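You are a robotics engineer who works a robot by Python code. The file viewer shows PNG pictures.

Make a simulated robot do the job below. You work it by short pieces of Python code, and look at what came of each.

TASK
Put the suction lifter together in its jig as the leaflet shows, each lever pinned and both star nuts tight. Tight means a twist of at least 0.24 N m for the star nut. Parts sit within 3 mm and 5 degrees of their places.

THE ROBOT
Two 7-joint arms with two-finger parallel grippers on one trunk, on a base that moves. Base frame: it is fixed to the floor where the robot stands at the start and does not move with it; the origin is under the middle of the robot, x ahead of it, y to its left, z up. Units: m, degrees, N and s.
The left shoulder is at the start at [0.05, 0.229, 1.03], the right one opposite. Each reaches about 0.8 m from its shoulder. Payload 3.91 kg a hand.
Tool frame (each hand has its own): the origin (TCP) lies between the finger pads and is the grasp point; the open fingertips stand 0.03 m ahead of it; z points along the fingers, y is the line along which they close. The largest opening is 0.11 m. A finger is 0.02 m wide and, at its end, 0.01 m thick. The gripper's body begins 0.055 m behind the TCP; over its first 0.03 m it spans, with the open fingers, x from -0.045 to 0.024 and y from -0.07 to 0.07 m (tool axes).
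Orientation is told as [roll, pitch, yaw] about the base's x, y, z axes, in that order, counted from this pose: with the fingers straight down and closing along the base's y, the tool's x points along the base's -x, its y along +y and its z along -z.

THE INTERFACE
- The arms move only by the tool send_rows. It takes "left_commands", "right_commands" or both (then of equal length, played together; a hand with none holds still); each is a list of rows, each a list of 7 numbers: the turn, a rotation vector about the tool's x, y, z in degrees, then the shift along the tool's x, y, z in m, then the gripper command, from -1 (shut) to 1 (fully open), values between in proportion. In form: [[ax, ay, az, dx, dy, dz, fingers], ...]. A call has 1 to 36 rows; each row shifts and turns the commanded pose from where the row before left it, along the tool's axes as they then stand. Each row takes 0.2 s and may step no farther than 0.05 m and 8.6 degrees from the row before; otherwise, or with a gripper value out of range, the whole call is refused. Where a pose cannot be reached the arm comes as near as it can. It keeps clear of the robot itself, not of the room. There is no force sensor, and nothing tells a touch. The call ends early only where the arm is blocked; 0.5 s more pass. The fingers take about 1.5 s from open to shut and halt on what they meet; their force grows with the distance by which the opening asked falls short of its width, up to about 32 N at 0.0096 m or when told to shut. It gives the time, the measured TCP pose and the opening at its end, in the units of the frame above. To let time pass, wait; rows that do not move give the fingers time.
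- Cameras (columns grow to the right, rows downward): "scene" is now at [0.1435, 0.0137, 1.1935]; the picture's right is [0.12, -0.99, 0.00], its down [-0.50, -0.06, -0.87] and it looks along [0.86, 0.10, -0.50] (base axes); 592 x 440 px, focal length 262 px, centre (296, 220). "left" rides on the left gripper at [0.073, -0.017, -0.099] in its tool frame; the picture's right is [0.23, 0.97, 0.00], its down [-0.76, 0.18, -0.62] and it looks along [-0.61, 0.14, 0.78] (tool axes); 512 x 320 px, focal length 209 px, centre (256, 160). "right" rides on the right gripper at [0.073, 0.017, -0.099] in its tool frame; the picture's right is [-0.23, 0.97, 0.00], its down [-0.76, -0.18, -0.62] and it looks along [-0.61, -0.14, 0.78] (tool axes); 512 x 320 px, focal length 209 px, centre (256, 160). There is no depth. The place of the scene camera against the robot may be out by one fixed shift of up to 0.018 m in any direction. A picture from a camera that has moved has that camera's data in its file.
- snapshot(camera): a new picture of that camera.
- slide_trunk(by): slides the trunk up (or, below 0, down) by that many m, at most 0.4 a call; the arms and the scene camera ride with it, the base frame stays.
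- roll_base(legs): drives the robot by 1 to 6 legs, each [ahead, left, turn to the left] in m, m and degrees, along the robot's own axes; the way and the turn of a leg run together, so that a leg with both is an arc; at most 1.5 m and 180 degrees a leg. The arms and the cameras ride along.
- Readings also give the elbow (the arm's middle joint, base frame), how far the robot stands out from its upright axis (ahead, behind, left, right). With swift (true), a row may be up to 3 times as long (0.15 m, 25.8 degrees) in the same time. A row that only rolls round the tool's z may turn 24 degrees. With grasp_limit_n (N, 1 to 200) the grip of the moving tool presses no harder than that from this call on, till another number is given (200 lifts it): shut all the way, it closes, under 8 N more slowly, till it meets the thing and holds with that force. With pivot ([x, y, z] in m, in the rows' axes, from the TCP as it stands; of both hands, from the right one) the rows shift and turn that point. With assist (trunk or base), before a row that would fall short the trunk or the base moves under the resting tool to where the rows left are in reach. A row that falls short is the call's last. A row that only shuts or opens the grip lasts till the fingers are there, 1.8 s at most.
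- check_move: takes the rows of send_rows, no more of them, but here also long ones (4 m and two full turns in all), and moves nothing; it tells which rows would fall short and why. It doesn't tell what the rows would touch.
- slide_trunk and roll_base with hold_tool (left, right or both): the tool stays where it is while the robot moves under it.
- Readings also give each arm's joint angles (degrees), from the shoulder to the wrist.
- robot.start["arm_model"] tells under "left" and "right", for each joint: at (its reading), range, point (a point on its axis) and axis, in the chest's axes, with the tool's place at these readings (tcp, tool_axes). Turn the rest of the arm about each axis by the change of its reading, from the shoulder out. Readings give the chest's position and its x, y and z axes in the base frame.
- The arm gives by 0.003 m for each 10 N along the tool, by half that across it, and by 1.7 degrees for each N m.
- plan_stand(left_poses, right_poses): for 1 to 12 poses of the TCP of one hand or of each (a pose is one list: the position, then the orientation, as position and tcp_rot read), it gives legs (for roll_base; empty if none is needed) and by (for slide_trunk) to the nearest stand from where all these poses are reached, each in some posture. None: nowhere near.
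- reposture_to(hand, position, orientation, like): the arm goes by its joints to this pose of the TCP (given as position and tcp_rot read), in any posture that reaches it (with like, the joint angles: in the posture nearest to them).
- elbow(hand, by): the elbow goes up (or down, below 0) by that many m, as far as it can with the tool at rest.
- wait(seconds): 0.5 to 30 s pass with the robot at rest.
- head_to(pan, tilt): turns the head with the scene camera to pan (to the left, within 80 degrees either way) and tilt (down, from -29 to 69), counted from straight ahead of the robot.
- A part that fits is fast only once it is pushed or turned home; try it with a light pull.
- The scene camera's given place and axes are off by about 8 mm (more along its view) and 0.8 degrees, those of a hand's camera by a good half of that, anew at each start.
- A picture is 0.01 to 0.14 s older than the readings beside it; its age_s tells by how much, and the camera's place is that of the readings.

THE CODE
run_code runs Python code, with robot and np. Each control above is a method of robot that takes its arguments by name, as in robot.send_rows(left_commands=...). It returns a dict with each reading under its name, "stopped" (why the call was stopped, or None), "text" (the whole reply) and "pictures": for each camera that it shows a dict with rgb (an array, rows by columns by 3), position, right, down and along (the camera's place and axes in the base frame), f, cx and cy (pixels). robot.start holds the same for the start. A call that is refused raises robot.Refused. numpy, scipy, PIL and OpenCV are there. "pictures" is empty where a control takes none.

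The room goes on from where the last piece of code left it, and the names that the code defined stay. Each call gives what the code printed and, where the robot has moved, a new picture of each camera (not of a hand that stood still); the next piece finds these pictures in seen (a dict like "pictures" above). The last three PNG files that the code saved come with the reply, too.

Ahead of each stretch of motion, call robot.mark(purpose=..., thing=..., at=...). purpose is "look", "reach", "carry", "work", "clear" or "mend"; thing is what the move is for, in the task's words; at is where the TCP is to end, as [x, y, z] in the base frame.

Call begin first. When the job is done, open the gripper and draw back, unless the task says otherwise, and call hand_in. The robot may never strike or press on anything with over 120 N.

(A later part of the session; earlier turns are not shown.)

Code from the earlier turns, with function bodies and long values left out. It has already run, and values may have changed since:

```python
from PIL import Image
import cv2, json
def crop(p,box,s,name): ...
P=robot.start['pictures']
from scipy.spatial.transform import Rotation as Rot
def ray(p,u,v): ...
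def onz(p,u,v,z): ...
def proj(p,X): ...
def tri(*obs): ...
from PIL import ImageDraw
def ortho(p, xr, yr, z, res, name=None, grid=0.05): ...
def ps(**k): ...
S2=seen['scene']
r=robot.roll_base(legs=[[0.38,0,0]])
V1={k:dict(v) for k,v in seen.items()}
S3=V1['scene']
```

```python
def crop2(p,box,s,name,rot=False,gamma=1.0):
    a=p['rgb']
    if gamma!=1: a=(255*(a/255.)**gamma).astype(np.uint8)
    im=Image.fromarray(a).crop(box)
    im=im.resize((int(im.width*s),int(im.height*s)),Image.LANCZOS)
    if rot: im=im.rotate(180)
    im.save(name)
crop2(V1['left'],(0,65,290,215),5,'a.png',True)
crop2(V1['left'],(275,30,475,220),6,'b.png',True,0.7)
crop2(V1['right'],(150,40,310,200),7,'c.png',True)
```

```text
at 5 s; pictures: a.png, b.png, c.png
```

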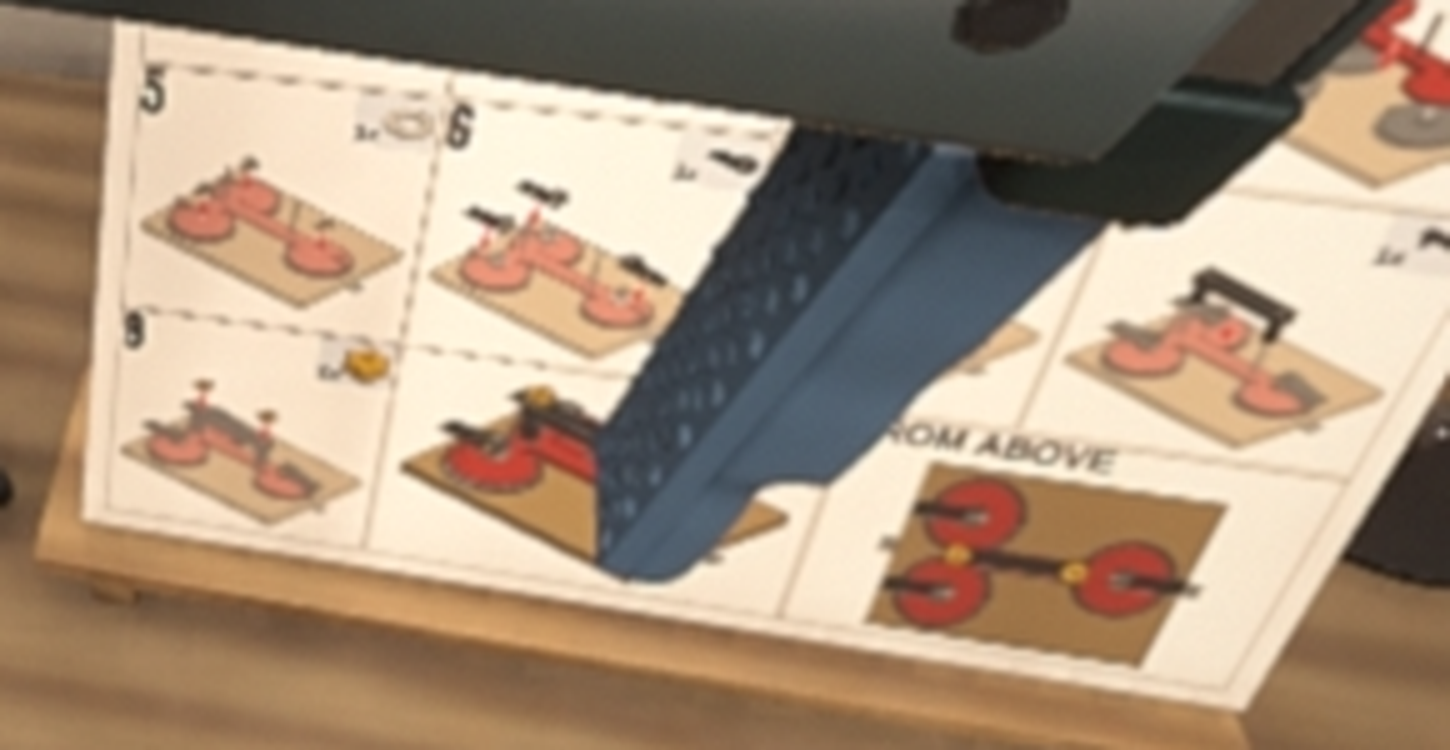

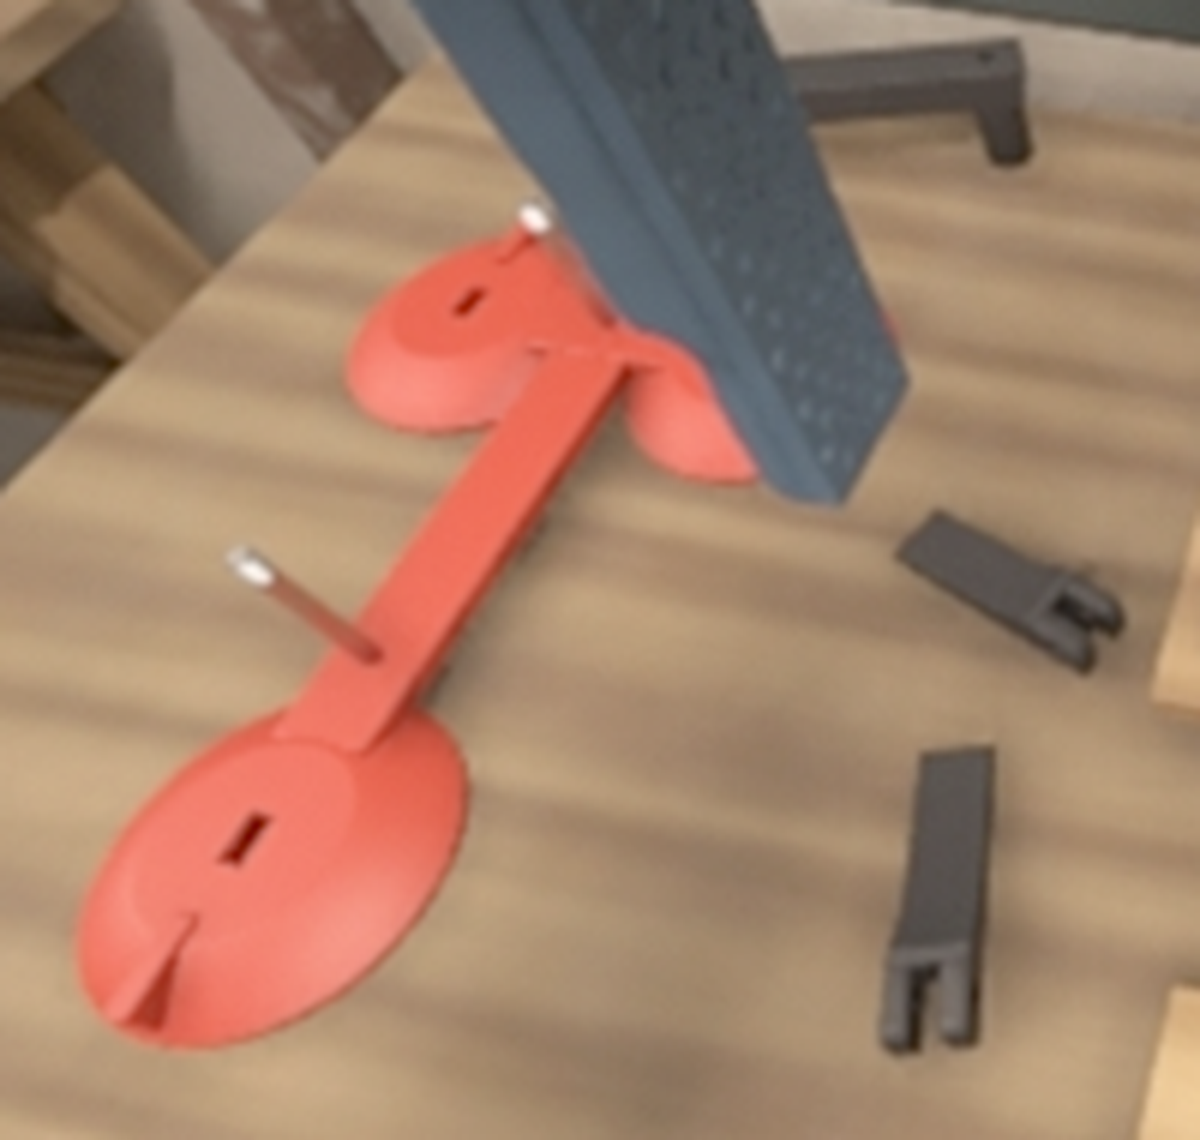

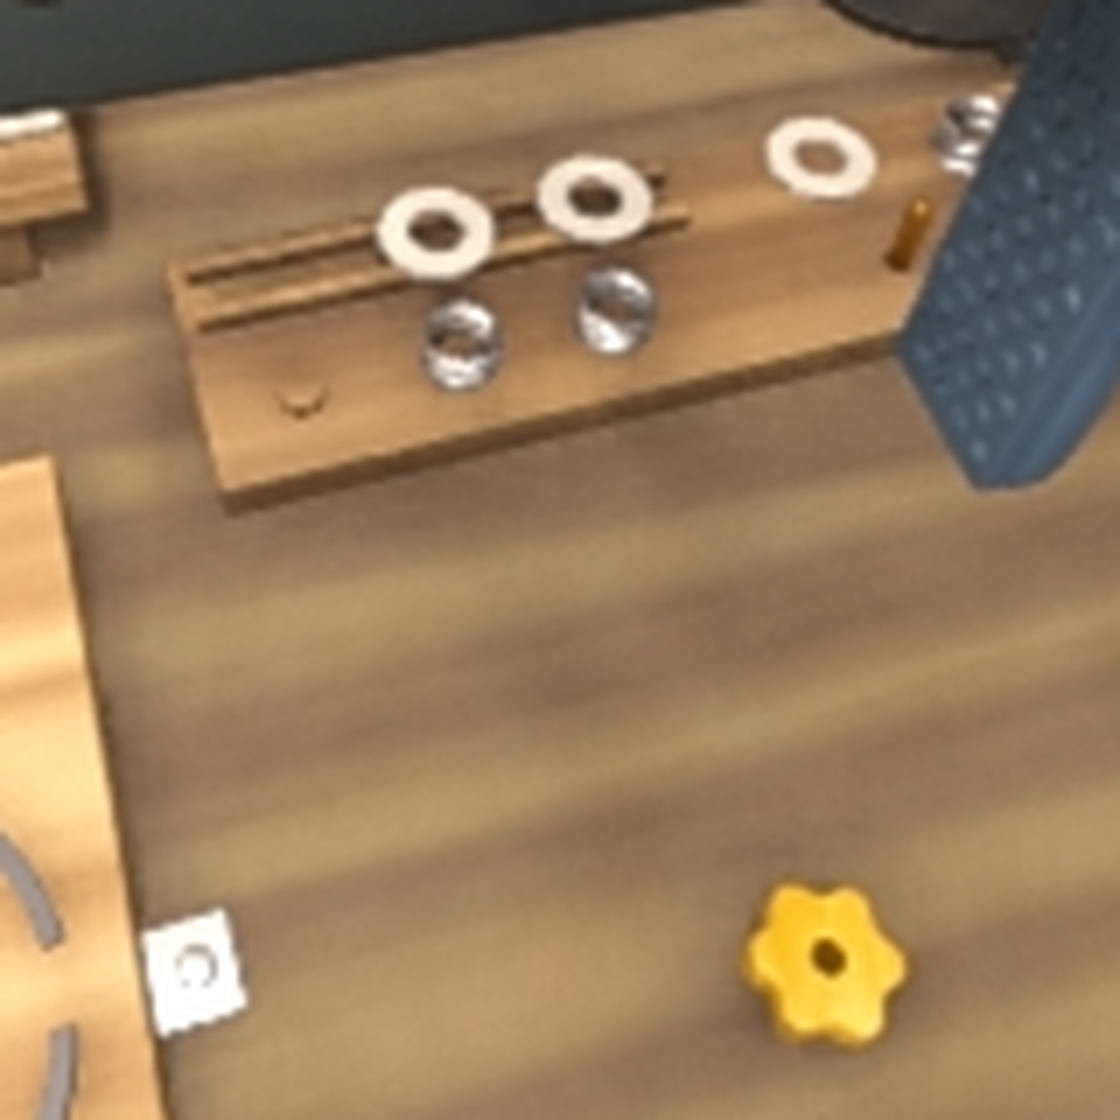

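```python
R0=np.diag([-1.,1,-1])
def RPY(r,p,y): return Rot.from_euler('xyz',[r,p,y],degrees=True).as_matrix()@R0
def toRPY(R): return Rot.from_matrix(R@R0).as_euler('xyz',degrees=True)
def pose(rd,h): return np.array(rd[h+'_position'],float),RPY(*rd[h+'_tcp_rot'])
def camR(p): 
    M=np.stack([p['right'],p['down'],p['along']],1); U,_,Vt=np.linalg.svd(M); return U@Vt
last=r
for rd,PP in((robot.start,P),(r,V1)):
    for h in('left','right'):
        t,Rt=pose(rd,h); p=PP[h]
        print(h,Rt.T@(p['position']-t),(Rt.T@camR(p)).T.round(4).tolist(),p['position'])
print(V1['scene']['position'],V1['scene']['along'],V1['scene']['right'])
crop2(S3,(95,230,465,435),4,'a.png')
crop2(V1['right'],(265,0,512,140),6,'b.png')
crop2(V1['right'],(60,80,460,260),4,'c.png',gamma=0.6)
```

```text
left [ 0.0744 -0.0171 -0.0981] [[0.2287, 0.9735, -0.0026], [-0.7616, 0.1773, -0.6234], [-0.6064, 0.1446, 0.7819]] [0.4567 0.1599 1.2614]
right [ 0.0728  0.0159 -0.0974] [[-0.2256, 0.9742, -0.0017], [-0.7619, -0.1775, -0.623], [-0.6072, -0.1392, 0.7823]] [ 0.3083 -0.2088  1.1977]
left [ 0.0729 -0.0172 -0.0997] [[0.2261, 0.9741, -0.0031], [-0.7613, 0.1747, -0.6245], [-0.6078, 0.1435, 0.781]] [0.8376 0.1609 1.2624]
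right [ 0.0733  0.0159 -0.0979] [[-0.2272, 0.9738, -0.001], [-0.7615, -0.1783, -0.6232], [-0.6071, -0.1409, 0.7821]] [ 0.6887 -0.2082  1.1977]
[0.5206 0.0002 1.184 ] [ 0.8199 -0.0002 -0.5726] [-0.0003 -1.      0.    ]
at 5 s; pictures: a.png, b.png, c.png
```

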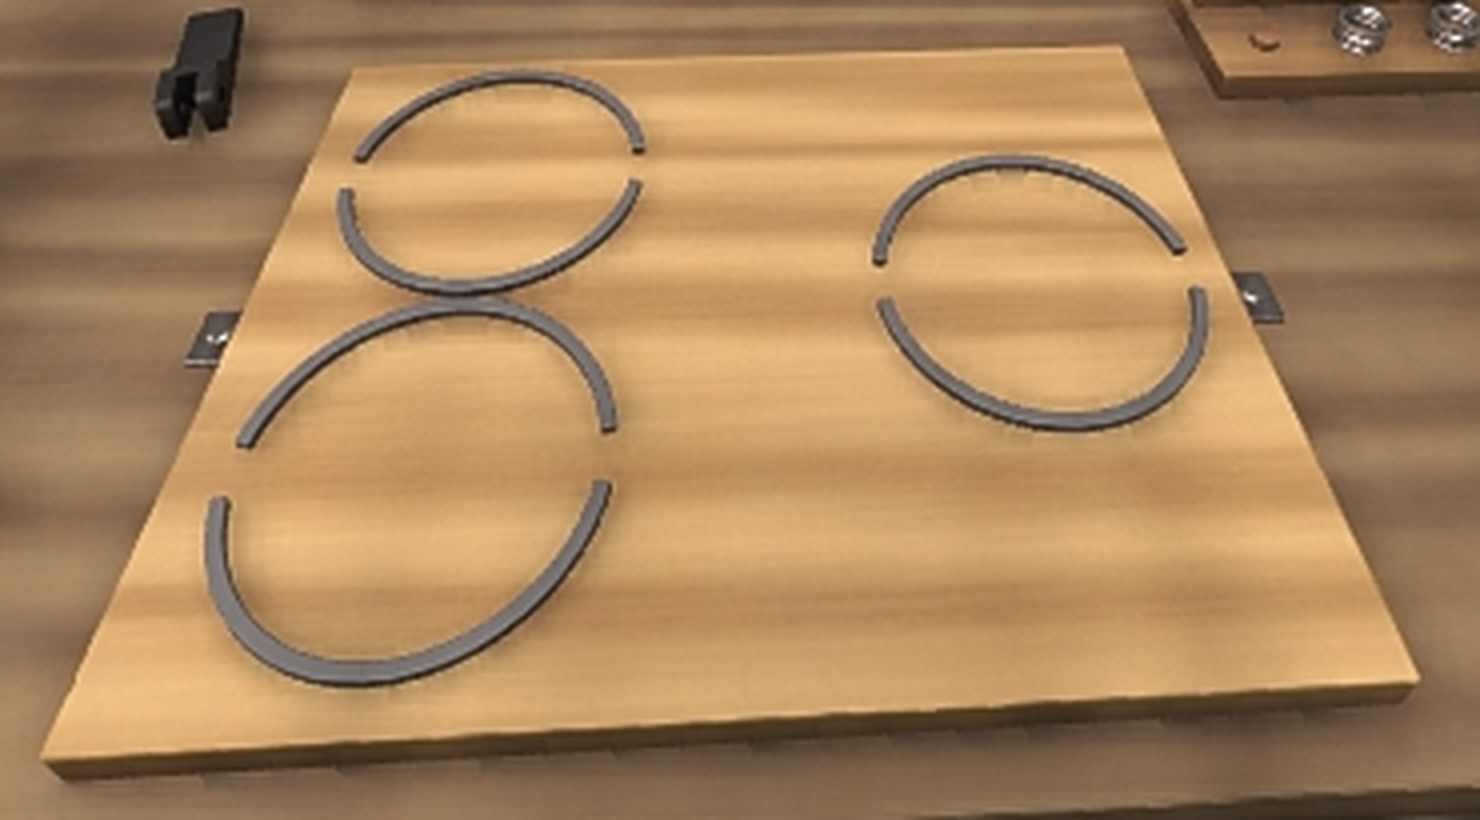

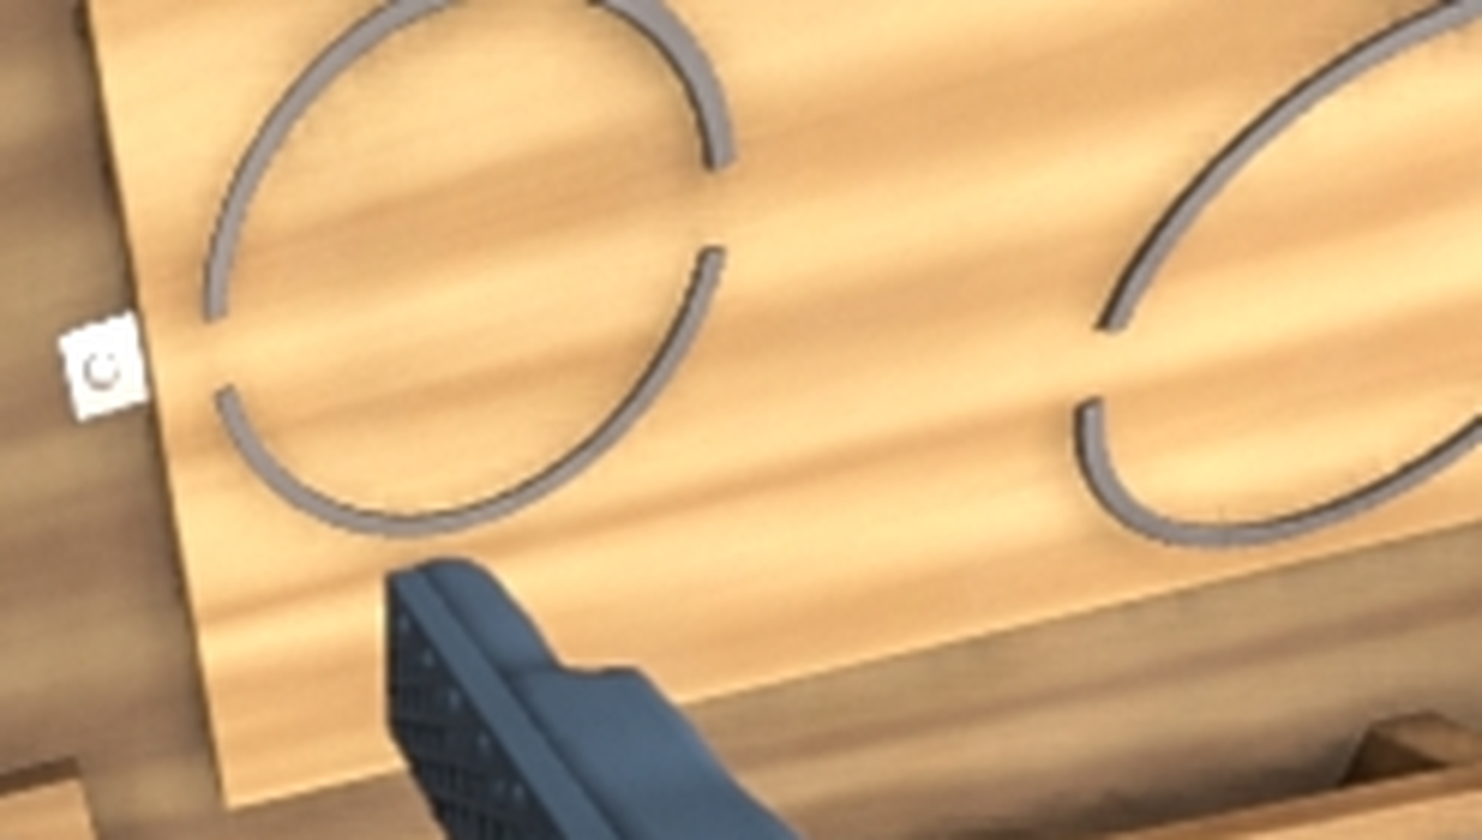

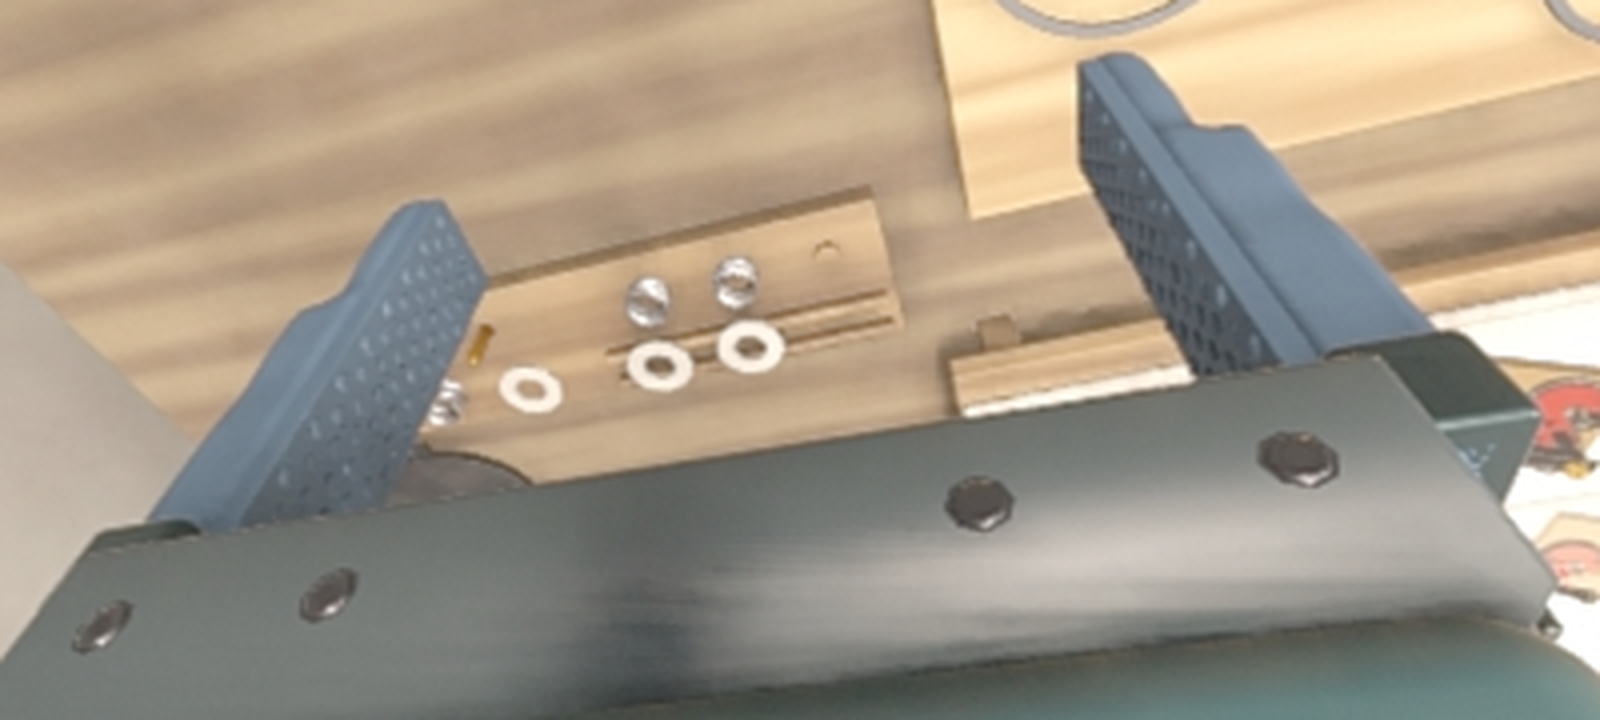

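```python
from scipy.optimize import least_squares
from scipy.ndimage import map_coordinates, gaussian_filter
def mkR(rt,dn,al):
    M=np.array([rt,dn,al]).T; U,_,Vt=np.linalg.svd(M); return U@Vt
MN={'left':(np.array([0.073,-0.017,-0.099]),mkR([0.2267,0.974,0],[-0.7617,0.1773,-0.6233],[-0.607,0.1413,0.782])),
    'right':(np.array([0.073,0.017,-0.099]),mkR([-0.2267,0.974,0],[-0.7617,-0.1773,-0.6233],[-0.607,-0.1413,0.782]))}
CAL={'left':np.zeros(6),'right':np.zeros(6),'scene':np.zeros(6),'shift':np.zeros(3)}
def rv(v): return Rot.from_rotvec(v).as_matrix()
VIEWS={}
def addview(name,cam,p,rd):
    v=dict(name=name,cam=cam,rgb=p['rgb'],f=p['f'],cx=p['cx'],cy=p['cy'],d=np.zeros(6))
    Rc=camR(p); tc=np.array(p['position'])
    if cam=='scene':
        v['t0'],v['R0']=tc,Rc; v['Rch']=np.array(rd['chest axes']).T
    else:
        t,Rt=pose(rd,cam); Rt2=Rc@MN[cam][1].T
        Rm=Rot.from_matrix([Rt,Rt2]).mean().as_matrix()
        t2=tc-Rm@MN[cam][0]
        v['t0'],v['R0']=(t+t2)/2,Rm; v['gap']=rd[cam+'_finger_gap']
    VIEWS[name]=v; return v
def toolpose(v,d=None):
    d=v['d'] if d is None else d
    return v['t0']+d[:3],rv(d[3:])@v['R0']
def mount(h,C=None):
    c=(C or CAL)[h]; return MN[h][0]+c[:3],MN[h][1]@rv(c[3:])
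def campose(v,C=None,d=None):
    C=C or CAL; t,Rm=toolpose(v,d)
    if v['cam']=='scene':
        c=C['scene']; return t+Rm@c[:3]+v['Rch']@C['shift'],Rm@rv(c[3:])
    mt,mR=mount(v['cam'],C); return t+Rm@mt,Rm@mR
def pj(v,X,cp=None):
    t,Rc=cp or campose(v); Y=(np.asarray(X,float)-t)@Rc
    return np.stack([v['cx']+v['f']*Y[...,0]/Y[...,2],v['cy']+v['f']*Y[...,1]/Y[...,2]],-1)
def vray(v,u,w):
    t,Rc=campose(v); d=Rc@np.array([(u-v['cx'])/v['f'],(w-v['cy'])/v['f'],1]); return t,d/np.linalg.norm(d)
def vz(v,u,w,z):
    o,d=vray(v,u,w); return o+d*(z-o[2])/d[2]
def vtri(*obs):
    A=np.zeros((3,3));b=np.zeros(3);Q=[]
    for v,u,w in obs:
        if isinstance(v,str): v=VIEWS[v]
        o,d=vray(v,u,w);M=np.eye(3)-np.outer(d,d);Q.append((o,M))
    X=np.linalg.solve(sum(M for o,M in Q),sum(M@o for o,M in Q))
    W=[1/np.linalg.norm(X-o)**2 for o,M in Q]
    X=np.linalg.solve(sum(w*M for w,(o,M) in zip(W,Q)),sum(w*M@o for w,(o,M) in zip(W,Q)))
    return X,[round(float(np.linalg.norm(M@(X-o))),4) for o,M in Q]
def show(v,box,s,name,curves=(),pts=(),gamma=1.0,tick=10):
    if isinstance(v,str): v=VIEWS[v]
    a=v['rgb']
    if gamma!=1: a=(255*(a/255.)**gamma).astype(np.uint8)
    box=[int(round(b)) for b in box]
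    im=Image.fromarray(a).crop(box); im=im.resize((int(im.width*s),int(im.height*s)),Image.BICUBIC); d=ImageDraw.Draw(im)
    cols=[(0,255,0),(255,0,255),(0,255,255),(255,255,0),(0,128,255)]
    for i,c in enumerate(curves):
        col=cols[i%5]
        if isinstance(c,tuple): c,k=c; col=cols[k%5]
        q=(pj(v,c)-box[:2])*s; d.line([tuple(x) for x in q],fill=col,width=1)
    for q in pts:
        q=np.asarray(q,float)
        if len(q)==3: q=pj(v,q)
        q=(q-box[:2])*s; d.ellipse([q[0]-2,q[1]-2,q[0]+2,q[1]+2],outline=(0,255,255))
    for u in range(int(np.ceil(box[0]/tick))*tick,box[2],tick):
        d.line([((u-box[0])*s,0),((u-box[0])*s,8)],fill=(255,255,255)); d.text(((u-box[0])*s+2,8),str(u),fill=(255,255,255))
    for w in range(int(np.ceil(box[1]/tick))*tick,box[3],tick):
        d.line([(0,(w-box[1])*s),(8,(w-box[1])*s)],fill=(255,255,255)); d.text((9,(w-box[1])*s-5),str(w),fill=(255,255,255))
    if name: im.save(name)
    return im
def hcat(ims,name):
    W=sum(i.width for i in ims)+4*(len(ims)-1);H=max(i.height for i in ims);o=Image.new('RGB',(W,H));x=0
    for i in ims: o.paste(i,(x,0));x+=i.width+4
    o.save(name); return o
for c in('scene','left','right'):
    addview(c[0]+'0',c,P[c],robot.start); addview(c[0]+'1',c,V1[c],r)
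addview('s0b','scene',S2,robot.start)
hcat([show('r0',(155,120,195,160),16,None,gamma=.7),show('r0',(315,88,355,128),16,None,gamma=.7)],'a.png')
hcat([show('l1',(145,90,185,130),16,None,gamma=.7),show('l1',(315,128,355,168),16,None,gamma=.7)],'b.png')
show('l0',(50,55,290,205),6,'c.png')
```

```text
at 5 s; pictures: a.png, b.png, c.png
```

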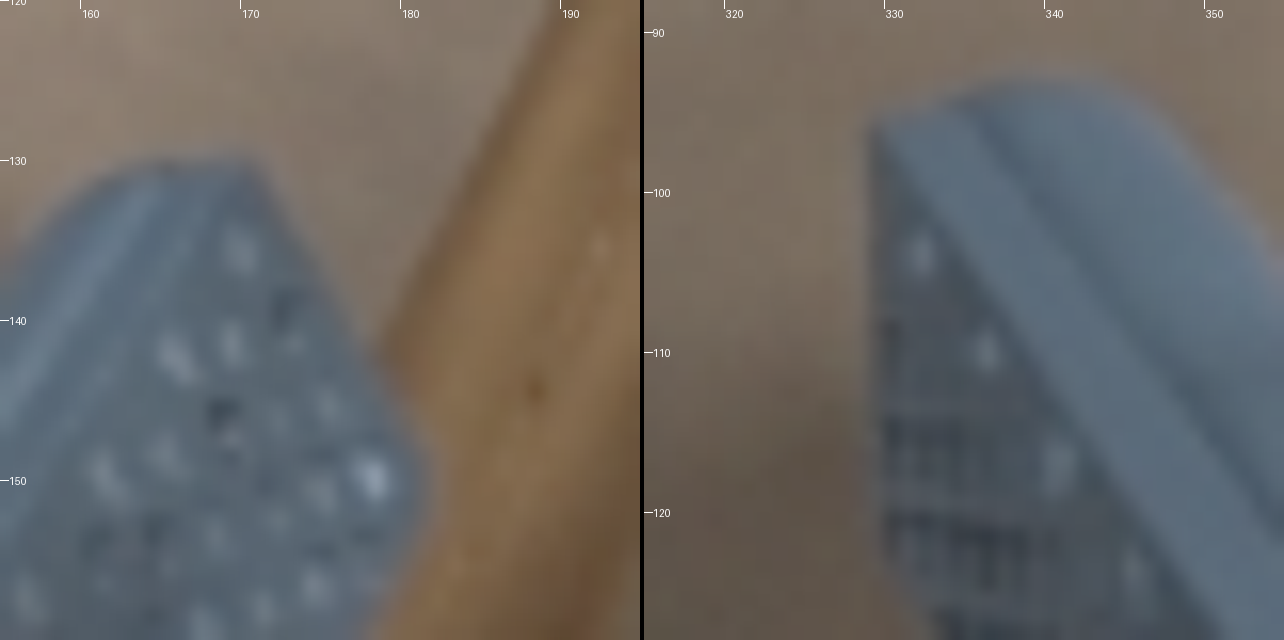

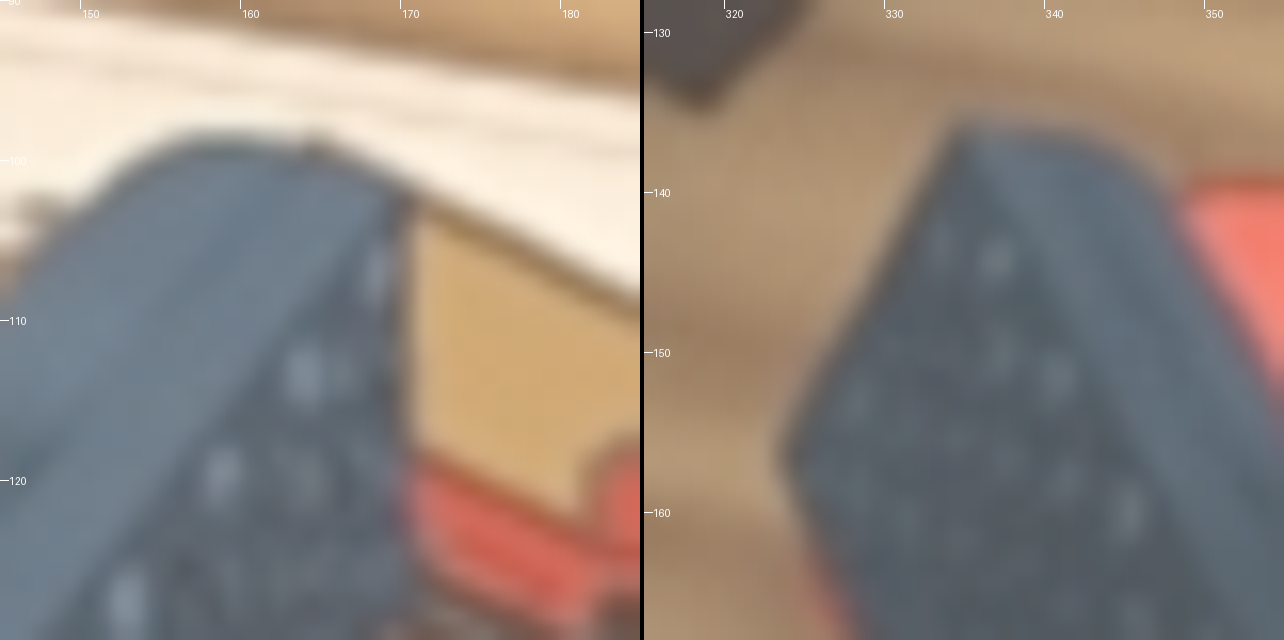

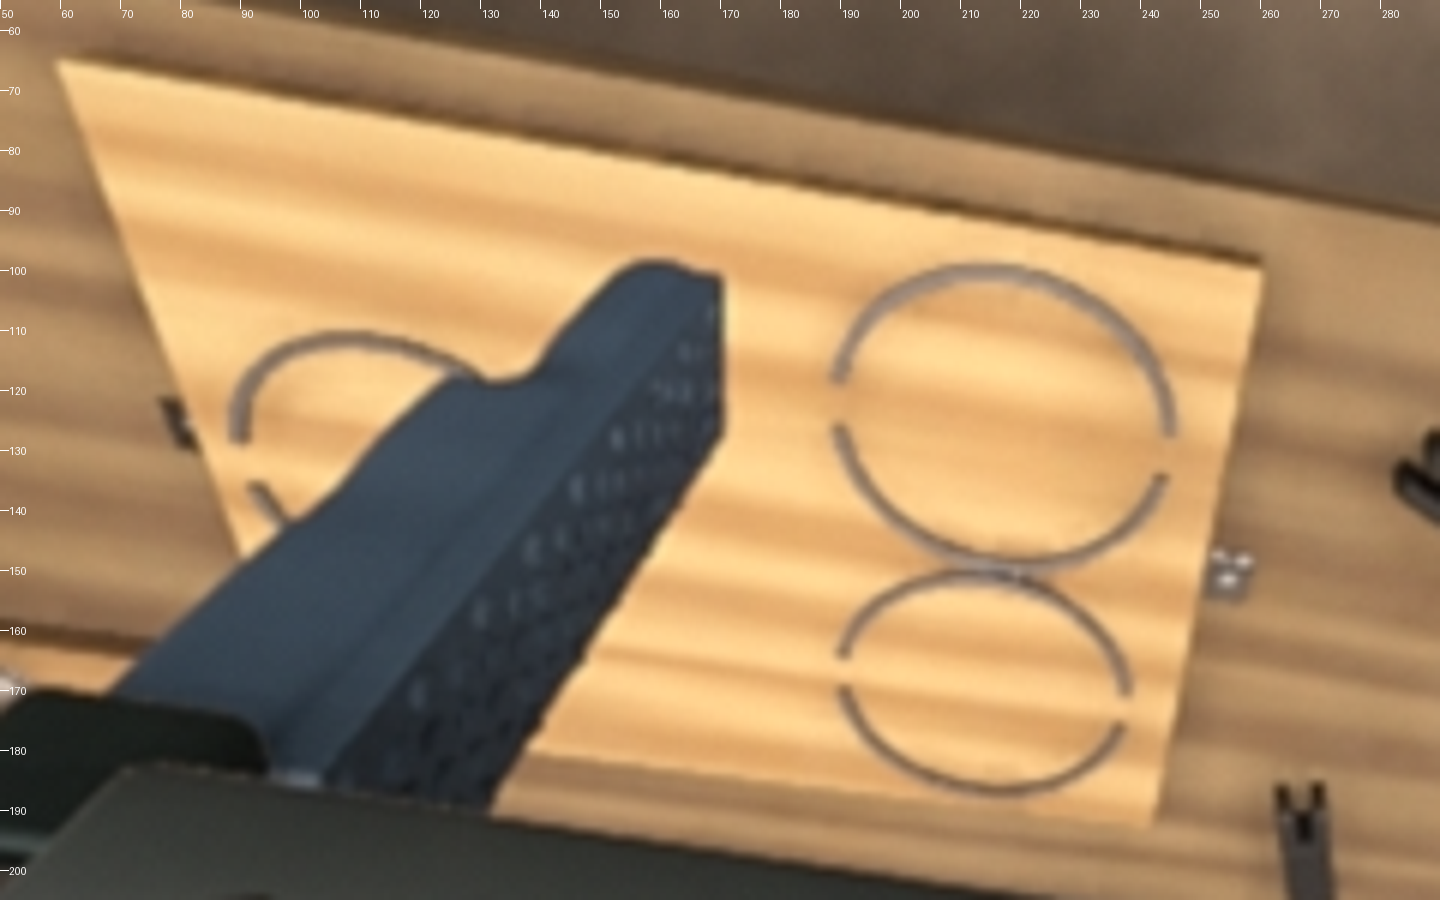

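```python
class Graph:
    def __init__(s): s.x={}; s.pr={}; s.F={}
    def var(s,n,val,sig=None,mean=None):
        s.x[n]=np.array(val,float)
        s.pr[n]=(np.array(val if mean is None else mean,float),np.ones(len(val))*(1.0 if sig is None else np.array(sig,float)))
    def add(s,key,names,fn): s.F[key]=(names,fn)
    def solve(s,free=None,it=6,verbose=False,hub=1.5):
        used=set(n for ns,_ in s.F.values() for n in ns)
        free=[n for n in (free or s.x) if n in used]
        off={};N=0
        for n in free: off[n]=N;N+=len(s.x[n])
        for _ in range(it):
            H=np.zeros((N,N));g=np.zeros(N)
            for n in free:
                m,sg=s.pr[n];i=np.arange(off[n],off[n]+len(m));H[i,i]+=1/sg**2;g[i]+=(s.x[n]-m)/sg**2
            for key,(ns,fn) in s.F.items():
                fr=[n for n in ns if n in off]
                if not fr: continue
                r0=fn(s.x)
                if len(r0)==0: continue
                w=1/(1+(r0/hub)**2/2) if _>0 else np.minimum(1,hub/np.maximum(abs(r0),1e-9))
                J=[];I=[]
                for n in fr:
                    for k in range(len(s.x[n])):
                        o=s.x[n][k];s.x[n][k]=o+1e-6;J.append((fn(s.x)-r0)/1e-6);s.x[n][k]=o;I.append(off[n]+k)
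                J=np.array(J);H[np.ix_(I,I)]+=(J*w)@J.T;g[I]+=(J*w)@r0
            dx=-np.linalg.solve(H,g)
            for n in free: s.x[n]+=dx[off[n]:off[n]+len(s.x[n])]
            if abs(dx).max()<2e-6: break
        C=np.linalg.inv(H); s.sd={n:np.sqrt(np.diag(C)[off[n]:off[n]+len(s.x[n])]) for n in free}
        sync()
    def report(s,pat=''):
        for key,(ns,fn) in s.F.items():
            if pat in str(key):
                r0=fn(s.x)
                if len(r0): print(key,len(r0),'rms %.2f'%np.sqrt(np.mean(r0**2)),'med %.2f'%np.median(r0))
G=Graph()
d2r=np.pi/180
for h in('left','right'): G.var(h,np.zeros(6),[.004]*3+[.6*d2r]*3)
G.var('scene',np.zeros(6),[.007]*3+[.8*d2r]*3); G.var('shift',np.zeros(3),.008)
def sync():
    for k in CAL: CAL[k]=G.x[k].copy()
    for n,v in VIEWS.items():
        if 'v_'+n in G.x: v['d']=G.x['v_'+n].copy()
def vvars(v):
    n='v_'+v['name']
    if n not in G.x: G.var(n,np.zeros(6),[.0004]*3+[.07*d2r]*3 if v['cam']!='scene' else [.0007]*3+[.1*d2r]*3)
    return [n,v['cam']]+(['shift'] if v['cam']=='scene' else [])
def gcp(v,x): return campose(v,x,x['v_'+v['name']])
def addpts(vn,key,names,Xfn,uv,sig=0.5):
    v=VIEWS[vn];uv=np.array(uv,float)
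    G.add((vn,key),vvars(v)+names,lambda x:((pj(v,Xfn(x),gcp(v,x))-uv)/sig).ravel())
def landmark(name,obs,sig=0.5):
    if name not in G.x: G.var(name,vtri(*[(k,*u) for k,u in obs.items()])[0],0.2)
    for k,u in obs.items(): addpts(k,name,[name],lambda x:x[name][None],[u],sig)
# jig: x,y,z,yaw | half-width(x), half-length(y), ring dx, left ring y, right ring y, ring mid radius
G.var('jig',[0.775,0.02,0.838,0.035],[.05,.05,.05,.1]); G.var('jigd',[.15,.19,.067,.115,-.115,.063],.02)
def J2W(P_,j=None):
    j=G.x['jig'] if j is None else j
    return np.asarray(P_,float)@rv([0,0,j[3]]).T+j[:3]
def jcorner(x,sx,sy): return J2W([sx*x['jigd'][0],sy*x['jigd'][1],0],x['jig'])
def jpts(vn,d,sig=0.6):
    ks=list(d); addpts(vn,'jc',['jig','jigd'],lambda x:np.array([jcorner(x,*k) for k in ks]),[d[k] for k in ks],sig)
FL,FR,BL,BR=(-1,1),(-1,-1),(1,1),(1,-1)
jpts('l0',{FL:(260.5,99.7),FR:(59.3,65),BL:(242,192.5)})
jpts('s1',{FL:(105.5,420.2),FR:(450,400),BL:(183.2,247.5),BR:(375.5,241.5)})
jpts('r1',{BR:(302.8,134.8)})
jpts('s0b',{FL:(192.4,72.4),FR:(383.6,68.2),BL:(208,4.5),BR:(360,3.8)},1)
jpts('s0',{FL:(238,241.8),FR:(405.5,249),BL:(260,192.3),BR:(380,196)},1)
jpts('r0',{FL:(496,128),FR:(301,165)},1.5)
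jpts('l1',{BL:(279,55)},1.5)
# fingers: half width, tip z, gap offset
G.var('fing',[.01,.03,0],[.0005,.0005,.0005])
def fingpts(h,key,uv,gap):
    uv=np.array(uv,float)
    def fn(x):
        w,z,o=x['fing'];g=gap/2+o
        X=np.array([[w,-g,z],[-w,-g,z],[w,g,z],[-w,g,z]])
        return ((pj(dict(f=209.4,cx=256,cy=160),X,mount(h,x))-uv)/0.4).ravel()
    G.add(key,[h,'fing'],fn)
fingpts('right','fr',[(170.8,129.6),(182.6,150.4),(329.0,95.6),(329.6,121.2)],0.11)
fingpts('left','fl',[(170.6,101.3),(170.8,127.2),(334.6,135.6),(323.1,156.5)],0.11)
landmark('nutR',{'r1':(191.7,63.2),'s1':(513.5,317.5)},0.8)
landmark('wash1',{'r1':(247.7,167.2),'s1':(428.6,223.6)},0.5)
landmark('wash2',{'r1':(225.1,171.5),'s1':(452.4,223.0)},0.5)
landmark('wash3',{'r1':(192.7,177.5),'s1':(487,224.4)},0.5)
landmark('bh3',{'l1':(434.2,80.3),'s1':(15.2,254.2)},0.7)
landmark('bh1',{'l1':(396.8,169.8),'s1':(60.2,196.0)},0.7)
G.solve(it=10); G.report()
def pr(*ns):
    for n in ns: print(n,G.x[n].round(5),'+-',G.sd.get(n,np.zeros(1)).round(5))
pr('left','right','scene','shift','jig','jigd','fing','nutR','wash1','wash2','wash3','bh3','bh1')
```

```text
('l0', 'jc') 6 rms 0.16 med -0.05
('s1', 'jc') 8 rms 0.42 med -0.06
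('r1', 'jc') 2 rms 0.28 med -0.22
('s0b', 'jc') 8 rms 0.67 med -0.29
('s0', 'jc') 8 rms 0.45 med 0.03
('r0', 'jc') 4 rms 1.19 med -0.08
('l1', 'jc') 2 rms 0.33 med 0.25
fr 8 rms 0.17 med 0.04
fl 8 rms 0.28 med -0.05
('r1', 'nutR') 2 rms 0.09 med -0.08
('s1', 'nutR') 2 rms 0.07 med -0.06
('r1', 'wash1') 2 rms 0.11 med -0.11
('s1', 'wash1') 2 rms 0.10 med -0.10
('r1', 'wash2') 2 rms 0.18 med 0.18
('s1', 'wash2') 2 rms 0.16 med 0.16
('r1', 'wash3') 2 rms 0.02 med 0.02
('s1', 'wash3') 2 rms 0.02 med 0.02
('l1', 'bh3') 2 rms 0.09 med -0.07
('s1', 'bh3') 2 rms 0.08 med -0.07
('l1', 'bh1') 2 rms 0.07 med 0.05
('s1', 'bh1') 2 rms 0.06 med 0.05
left [-0.0007  0.0012  0.0045  0.0013  0.0023  0.0016] +- [0.0009 0.0006 0.0012 0.0052 0.0037 0.0023]
right [-0.0026  0.0052 -0.0012 -0.0053 -0.0045 -0.0006] +- [0.001  0.0008 0.0013 0.0065 0.0045 0.0025]
scene [-0.003   0.0041 -0.0061 -0.001   0.0054 -0.0051] +- [0.0053 0.0046 0.0036 0.0032 0.0031 0.0026]
shift [ 0.0034  0.0017 -0.0046] +- [0.0041 0.0054 0.0049]
jig [0.7807 0.0243 0.8326 0.0514] +- [0.002  0.0015 0.0024 0.0026]
jigd [ 0.1446  0.195   0.067   0.115  -0.115   0.063 ] +- [0.0007 0.0008 0.02   0.02   0.02   0.02  ]
fing [0.0094 0.0299 0.0003] +- [0.0001 0.0005 0.0004]
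nutR [ 0.7563 -0.328   0.8331] +- [0.0022 0.0025 0.0045]
wash1 [ 0.9874 -0.2928  0.842 ] +- [0.0049 0.0026 0.0048]
wash2 [ 0.988  -0.346   0.8432] +- [0.0054 0.0035 0.0053]
wash3 [ 0.9967 -0.4323  0.8337] +- [0.0067 0.0056 0.0065]
bh3 [0.8884 0.5365 0.8367] +- [0.0025 0.0039 0.0039]
bh1 [1.1122 0.6157 0.8354] +- [0.0057 0.007  0.0058]
at 5 s; pictures: none, as the robot has not moved
```

```python
def chan(v,kind):
    k='ch_'+kind
    if k not in v:
        a=v['rgb'].astype(float)
        v[k]={'lum':lambda:a@[.3,.55,.15],'rb':lambda:a[...,0]-a[...,2],'r':lambda:a[...,0],'g':lambda:a[...,1],'b':lambda:a[...,2],
              'rg':lambda:a[...,0]-a[...,1],'gb':lambda:a[...,1]-a[...,2]}[kind]()
    return v[k]
def samp(img,q): return map_coordinates(img,[q[...,1]-.5,q[...,0]-.5],order=3,mode='nearest')
def gripmask(v):
    # pixels that show the gripper (bluish/greenish-dark), dilated
    if 'gm' not in v:
        a=gaussian_filter(v['rgb'].astype(float),(0.7,0.7,0))
        m=((a[...,2]-a[...,0])>6)
        if v['cam']!='scene':
            yy,xx=np.mgrid[:320,:512]
            if v['cam']=='right': m|=(yy>217-(xx-83)*(50/322.)-3)&(xx<455)&(xx>30)|(yy>235)
            else: m|=(yy>182+(xx-70)*(47/350.)-3)&(xx>5)&(xx<470)|(yy>250)
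        m=cv2.morphologyEx(m.astype(np.uint8),cv2.MORPH_OPEN,np.ones((3,3),np.uint8))
        v['gm']=cv2.dilate(m,np.ones((7,7),np.uint8))>0
    return v['gm']
def curve_normals(v,X,X2):
    q=pj(v,X);t=pj(v,X2)-q;t/=np.linalg.norm(t,axis=1)[:,None]+1e-12
    return q,np.stack([t[:,1],-t[:,0]],1)
def inimg(v,q,m=3,usemask=True):
    H,W=v['rgb'].shape[:2]
    ok=(q[:,0]>m)&(q[:,0]<W-m)&(q[:,1]>m)&(q[:,1]<H-m)
    if usemask:
        qi=np.clip(np.nan_to_num(q).astype(int),0,[W-1,H-1]); ok&=~gripmask(v)[qi[:,1],qi[:,0]]
    return ok
def front(v,X):
    t,Rc=campose(v); return (X-t)@Rc[:,2]>0.02
def meas_edge(v,q,n,w,kind='lum',sign=0,thr=6):
    s=np.arange(-w,w+.01,.125); pr_=samp(chan(v,kind),q[:,None]+n[:,None]*s[None,:,None])
    g=np.gradient(gaussian_filter(pr_,(0,3),mode='nearest'),s,axis=1); g=np.abs(g) if sign==0 else g*sign
    k=g.argmax(1); ok=(k>1)&(k<len(s)-2)&(g.max(1)>thr)
    return q+n*s[k][:,None],ok
def meas_ridge(v,q,n,w,kind='r',thr=25):
    s=np.linspace(-1,1,61)[None]*w[:,None]; pr_=samp(chan(v,kind),q[:,None]+n[:,None]*s[...,None])
    a,b=pr_[:,:5].mean(1),pr_[:,-5:].mean(1); bg=a[:,None]+(b-a)[:,None]*np.linspace(0,1,61)[None]
    d=bg-pr_; mx=d.max(1); ok=(mx>thr)&(abs(a-b)<0.6*mx)
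    wt=np.clip((d/np.maximum(mx,1)[:,None]-0.25)/0.4,0,1)
    return q+n*((wt*s).sum(1)/(wt.sum(1)+1e-9))[:,None],ok
def addcurve(vn,key,names,Xfn,pt,n,ok,sig,neff=25):
    v=VIEWS[vn];pt=pt[ok];n=n[ok]
    if ok.sum()<3: G.F.pop((vn,key),None); return
    sg=sig*max(1,np.sqrt(ok.sum()/neff))
    G.add((vn,key),vvars(v)+names,lambda x:((pj(v,Xfn(x)[ok],gcp(v,x))-pt)*n).sum(1)/sg)
    v.setdefault('mp',{})[key]=pt
def ringc(x,i):
    d=x['jigd']; return np.array([[-d[2],d[3],0],[d[2],d[3],0],[0,d[4],0]][i])
ANG=np.radians([a for a in np.arange(0,360,4.) if abs(abs(a-180)-90)>12])
def ringX(x,i,A=ANG,da=0,z=0.0012):
    return J2W(ringc(x,i)+np.stack([x['jigd'][5]*np.cos(A+da),x['jigd'][5]*np.sin(A+da),A*0+z],1),x['jig'])
def jigobs(vn,rings=(0,1,2),edges=(0,1,2,3),w=1.5,excl=None):
    v=VIEWS[vn];t,_=campose(v)
    for i in rings:
        X=ringX(G.x,i);q,n=curve_normals(v,X,ringX(G.x,i,da=.01))
        wpx=0.003*v['f']/np.linalg.norm(X-t,axis=1)+w+1.2
        pt,ok=meas_ridge(v,q,n,wpx);ok&=inimg(v,q,5)&front(v,X)
        if i==0: ok&=np.cos(ANG)<0.9
        if i==1: ok&=np.cos(ANG)>-0.9
        if excl: ok&=~excl(q)
        addcurve(vn,'ring%d'%i,['jig','jigd'],lambda x,i=i:ringX(x,i),pt,n,ok,0.25)
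    CS=[FL,FR,BR,BL]; tt=np.array([a for a in np.linspace(.04,.96,40)])[:,None]
    for e in edges:
        fn=lambda x,e=e,o=0:jcorner(x,*CS[e])*(1-tt-o)+jcorner(x,*CS[(e+1)%4])*(tt+o)
        X=fn(G.x);q,n=curve_normals(v,X,fn(G.x,o=.001))
        pt,ok=meas_edge(v,q,n,w+.5,'lum',1,8);ok&=inimg(v,q)&front(v,X)
        if e in(1,3): ok&=abs(tt[:,0]-.5)>.09
        if excl: ok&=~excl(q)
        addcurve(vn,'edge%d'%e,['jig','jigd'],fn,pt,n,ok,0.3,12)
def jigcurves():
    A=np.linspace(0,2*np.pi,90)
    return [(ringX(G.x,i,A),0) for i in range(3)]+[(np.array([jcorner(G.x,*k) for k in(FL,FR,BR,BL,FL)]),0)]
for n,uv in dict(a=(156,348),b=(149.5,354.5),c=(247,338),d=(245.5,350.5),e=(185,270),f=(181.5,277),g=(254.7,268),h=(254,275.5),i=(314.7,296),j=(316,305),k=(390,293),l=(394,302)).items():
    j=G.x['jig'];print(n,(vz(VIEWS['s1'],*uv,j[2]+.002)-j[:3])@rv([0,0,j[3]]))
show('s1',(95,230,465,435),4,'a.png',jigcurves())
```

```text
a [-0.0651  0.17    0.002 ]
b [-0.0737  0.1752  0.002 ]
c [-0.0568  0.0491  0.002 ]
d [-0.0746  0.0494  0.002 ]
e [0.0792 0.1733 0.002 ]
f [0.0624 0.1745 0.002 ]
g [0.0783 0.0486 0.002 ]
h [0.0601 0.0485 0.002 ]
i [ 0.0106 -0.0534  0.002 ]
j [-0.0068 -0.0535  0.002 ]
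k [ 0.0108 -0.1782  0.002 ]
l [-0.0071 -0.1784  0.002 ]
at 5 s; pictures: a.png
```

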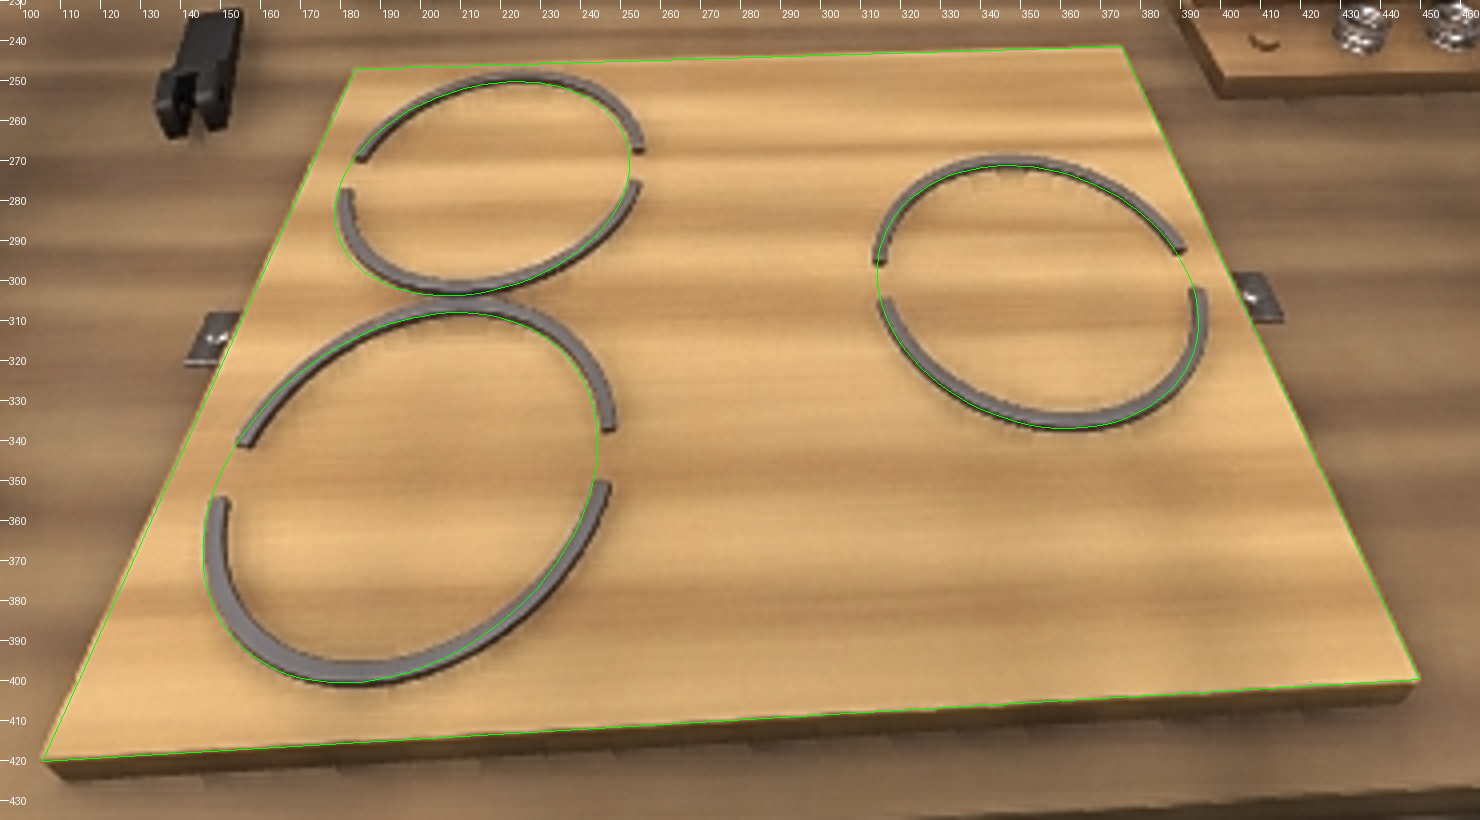

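```python
G.x['jigd'][2:]=[.0675,.1115,-.116,.063]
for it in range(3):
    for vn in('s0','s0b','s1','l0','l1','r0','r1'): jigobs(vn,w=2.0 if it==0 else 1.3)
    if it==1:
        for vn in('s0','s0b','s1','l0','l1','r0','r1'): G.F.pop((vn,'jc'),None)
    G.solve()
G.report()
pr('left','right','scene','shift','jig','jigd','fing','nutR','wash1','wash2','wash3','bh3','bh1')
show('s1',(95,230,465,435),4,'a.png',jigcurves())
show('r1',(265,0,512,140),6,'b.png',jigcurves())
```

```text
fr 8 rms 0.45 med 0.05
fl 8 rms 0.52 med 0.26
('r1', 'nutR') 2 rms 0.04 med -0.04
('s1', 'nutR') 2 rms 0.03 med -0.03
('r1', 'wash1') 2 rms 0.13 med -0.13
('s1', 'wash1') 2 rms 0.12 med -0.12
('r1', 'wash2') 2 rms 0.16 med 0.16
('s1', 'wash2') 2 rms 0.15 med 0.15
('r1', 'wash3') 2 rms 0.00 med 0.00
('s1', 'wash3') 2 rms 0.00 med 0.00
('l1', 'bh3') 2 rms 0.09 med 0.07
('s1', 'bh3') 2 rms 0.08 med 0.07
('l1', 'bh1') 2 rms 0.02 med 0.01
('s1', 'bh1') 2 rms 0.02 med 0.01
('s0', 'ring0') 65 rms 0.35 med -0.14
('s0', 'ring1') 45 rms 0.32 med -0.07
('s0', 'ring2') 78 rms 0.36 med -0.07
('s0', 'edge0') 40 rms 0.82 med 0.78
('s0', 'edge1') 32 rms 0.56 med -0.15
('s0', 'edge2') 37 rms 0.73 med -0.62
('s0', 'edge3') 32 rms 0.24 med 0.10
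('s0b', 'ring0') 65 rms 0.41 med -0.15
('s0b', 'ring1') 64 rms 0.27 med -0.01
('s0b', 'ring2') 78 rms 0.49 med -0.08
('s0b', 'edge0') 40 rms 1.33 med 1.25
('s0b', 'edge1') 32 rms 0.27 med -0.14
('s0b', 'edge2') 36 rms 0.92 med -0.85
('s0b', 'edge3') 32 rms 0.33 med -0.15
('s1', 'ring0') 61 rms 1.23 med 0.54
('s1', 'ring1') 65 rms 0.37 med 0.08
('s1', 'ring2') 78 rms 0.41 med -0.03
('s1', 'edge0') 40 rms 0.45 med 0.04
('s1', 'edge1') 32 rms 0.37 med -0.16
('s1', 'edge2') 40 rms 0.80 med -0.80
('s1', 'edge3') 32 rms 0.30 med -0.14
('l0', 'ring0') 65 rms 0.41 med -0.16
('l0', 'ring1') 65 rms 0.21 med 0.06
('l0', 'ring2') 27 rms 0.46 med -0.21
('l0', 'edge0') 40 rms 0.73 med 0.78
('l0', 'edge1') 18 rms 0.33 med -0.22
('l0', 'edge2') 30 rms 0.56 med -0.41
('l0', 'edge3') 32 rms 0.48 med 0.36
('l1', 'ring1') 32 rms 0.51 med 0.14
('l1', 'edge2') 40 rms 0.39 med -0.35
('l1', 'edge3') 10 rms 0.57 med 0.59
('r0', 'ring0') 39 rms 0.79 med -0.38
('r0', 'edge0') 27 rms 1.02 med 1.24
('r0', 'edge1') 3 rms 0.61 med -0.27
('r0', 'edge3') 27 rms 0.55 med -0.45
('r1', 'ring1') 42 rms 0.53 med 0.21
('r1', 'ring2') 61 rms 0.48 med -0.23
('r1', 'edge1') 24 rms 0.57 med 0.57
('r1', 'edge2') 28 rms 1.10 med -0.97
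left [-0.0001  0.0017  0.0049 -0.003  -0.0014 -0.0016] +- [0.0006 0.0003 0.0011 0.0016 0.0016 0.0012]
right [-0.0014  0.0059 -0.001  -0.0135 -0.0067 -0.0016] +- [0.0006 0.0003 0.0011 0.0018 0.0013 0.0012]
scene [-0.0029  0.0025 -0.009   0.0029  0.0078 -0.0059] +- [0.0047 0.0021 0.002  0.0012 0.0014 0.0012]
shift [ 0.0056  0.0017 -0.0079] +- [0.0021 0.0047 0.0023]
jig [0.7828 0.0231 0.8361 0.0496] +- [0.0008 0.0004 0.0013 0.0011]
jigd [ 0.1454  0.1943  0.0675  0.1101 -0.1152  0.0627] +- [0.0002 0.0002 0.0001 0.0001 0.0002 0.0001]
fing [0.0095 0.0299 0.0003] +- [0.0001 0.0005 0.0004]
nutR [ 0.7575 -0.3281  0.8355] +- [0.0016 0.002  0.0032]
wash1 [ 0.9885 -0.2937  0.8452] +- [0.0032 0.0018 0.0032]
wash2 [ 0.9892 -0.347   0.8463] +- [0.0035 0.0023 0.0033]
wash3 [ 0.9982 -0.4337  0.8368] +- [0.0041 0.0034 0.0038]
bh3 [0.8898 0.5324 0.8388] +- [0.0017 0.0028 0.0027]
bh1 [1.111  0.6095 0.8395] +- [0.0045 0.0054 0.0042]
at 5 s; pictures: a.png, b.png
```

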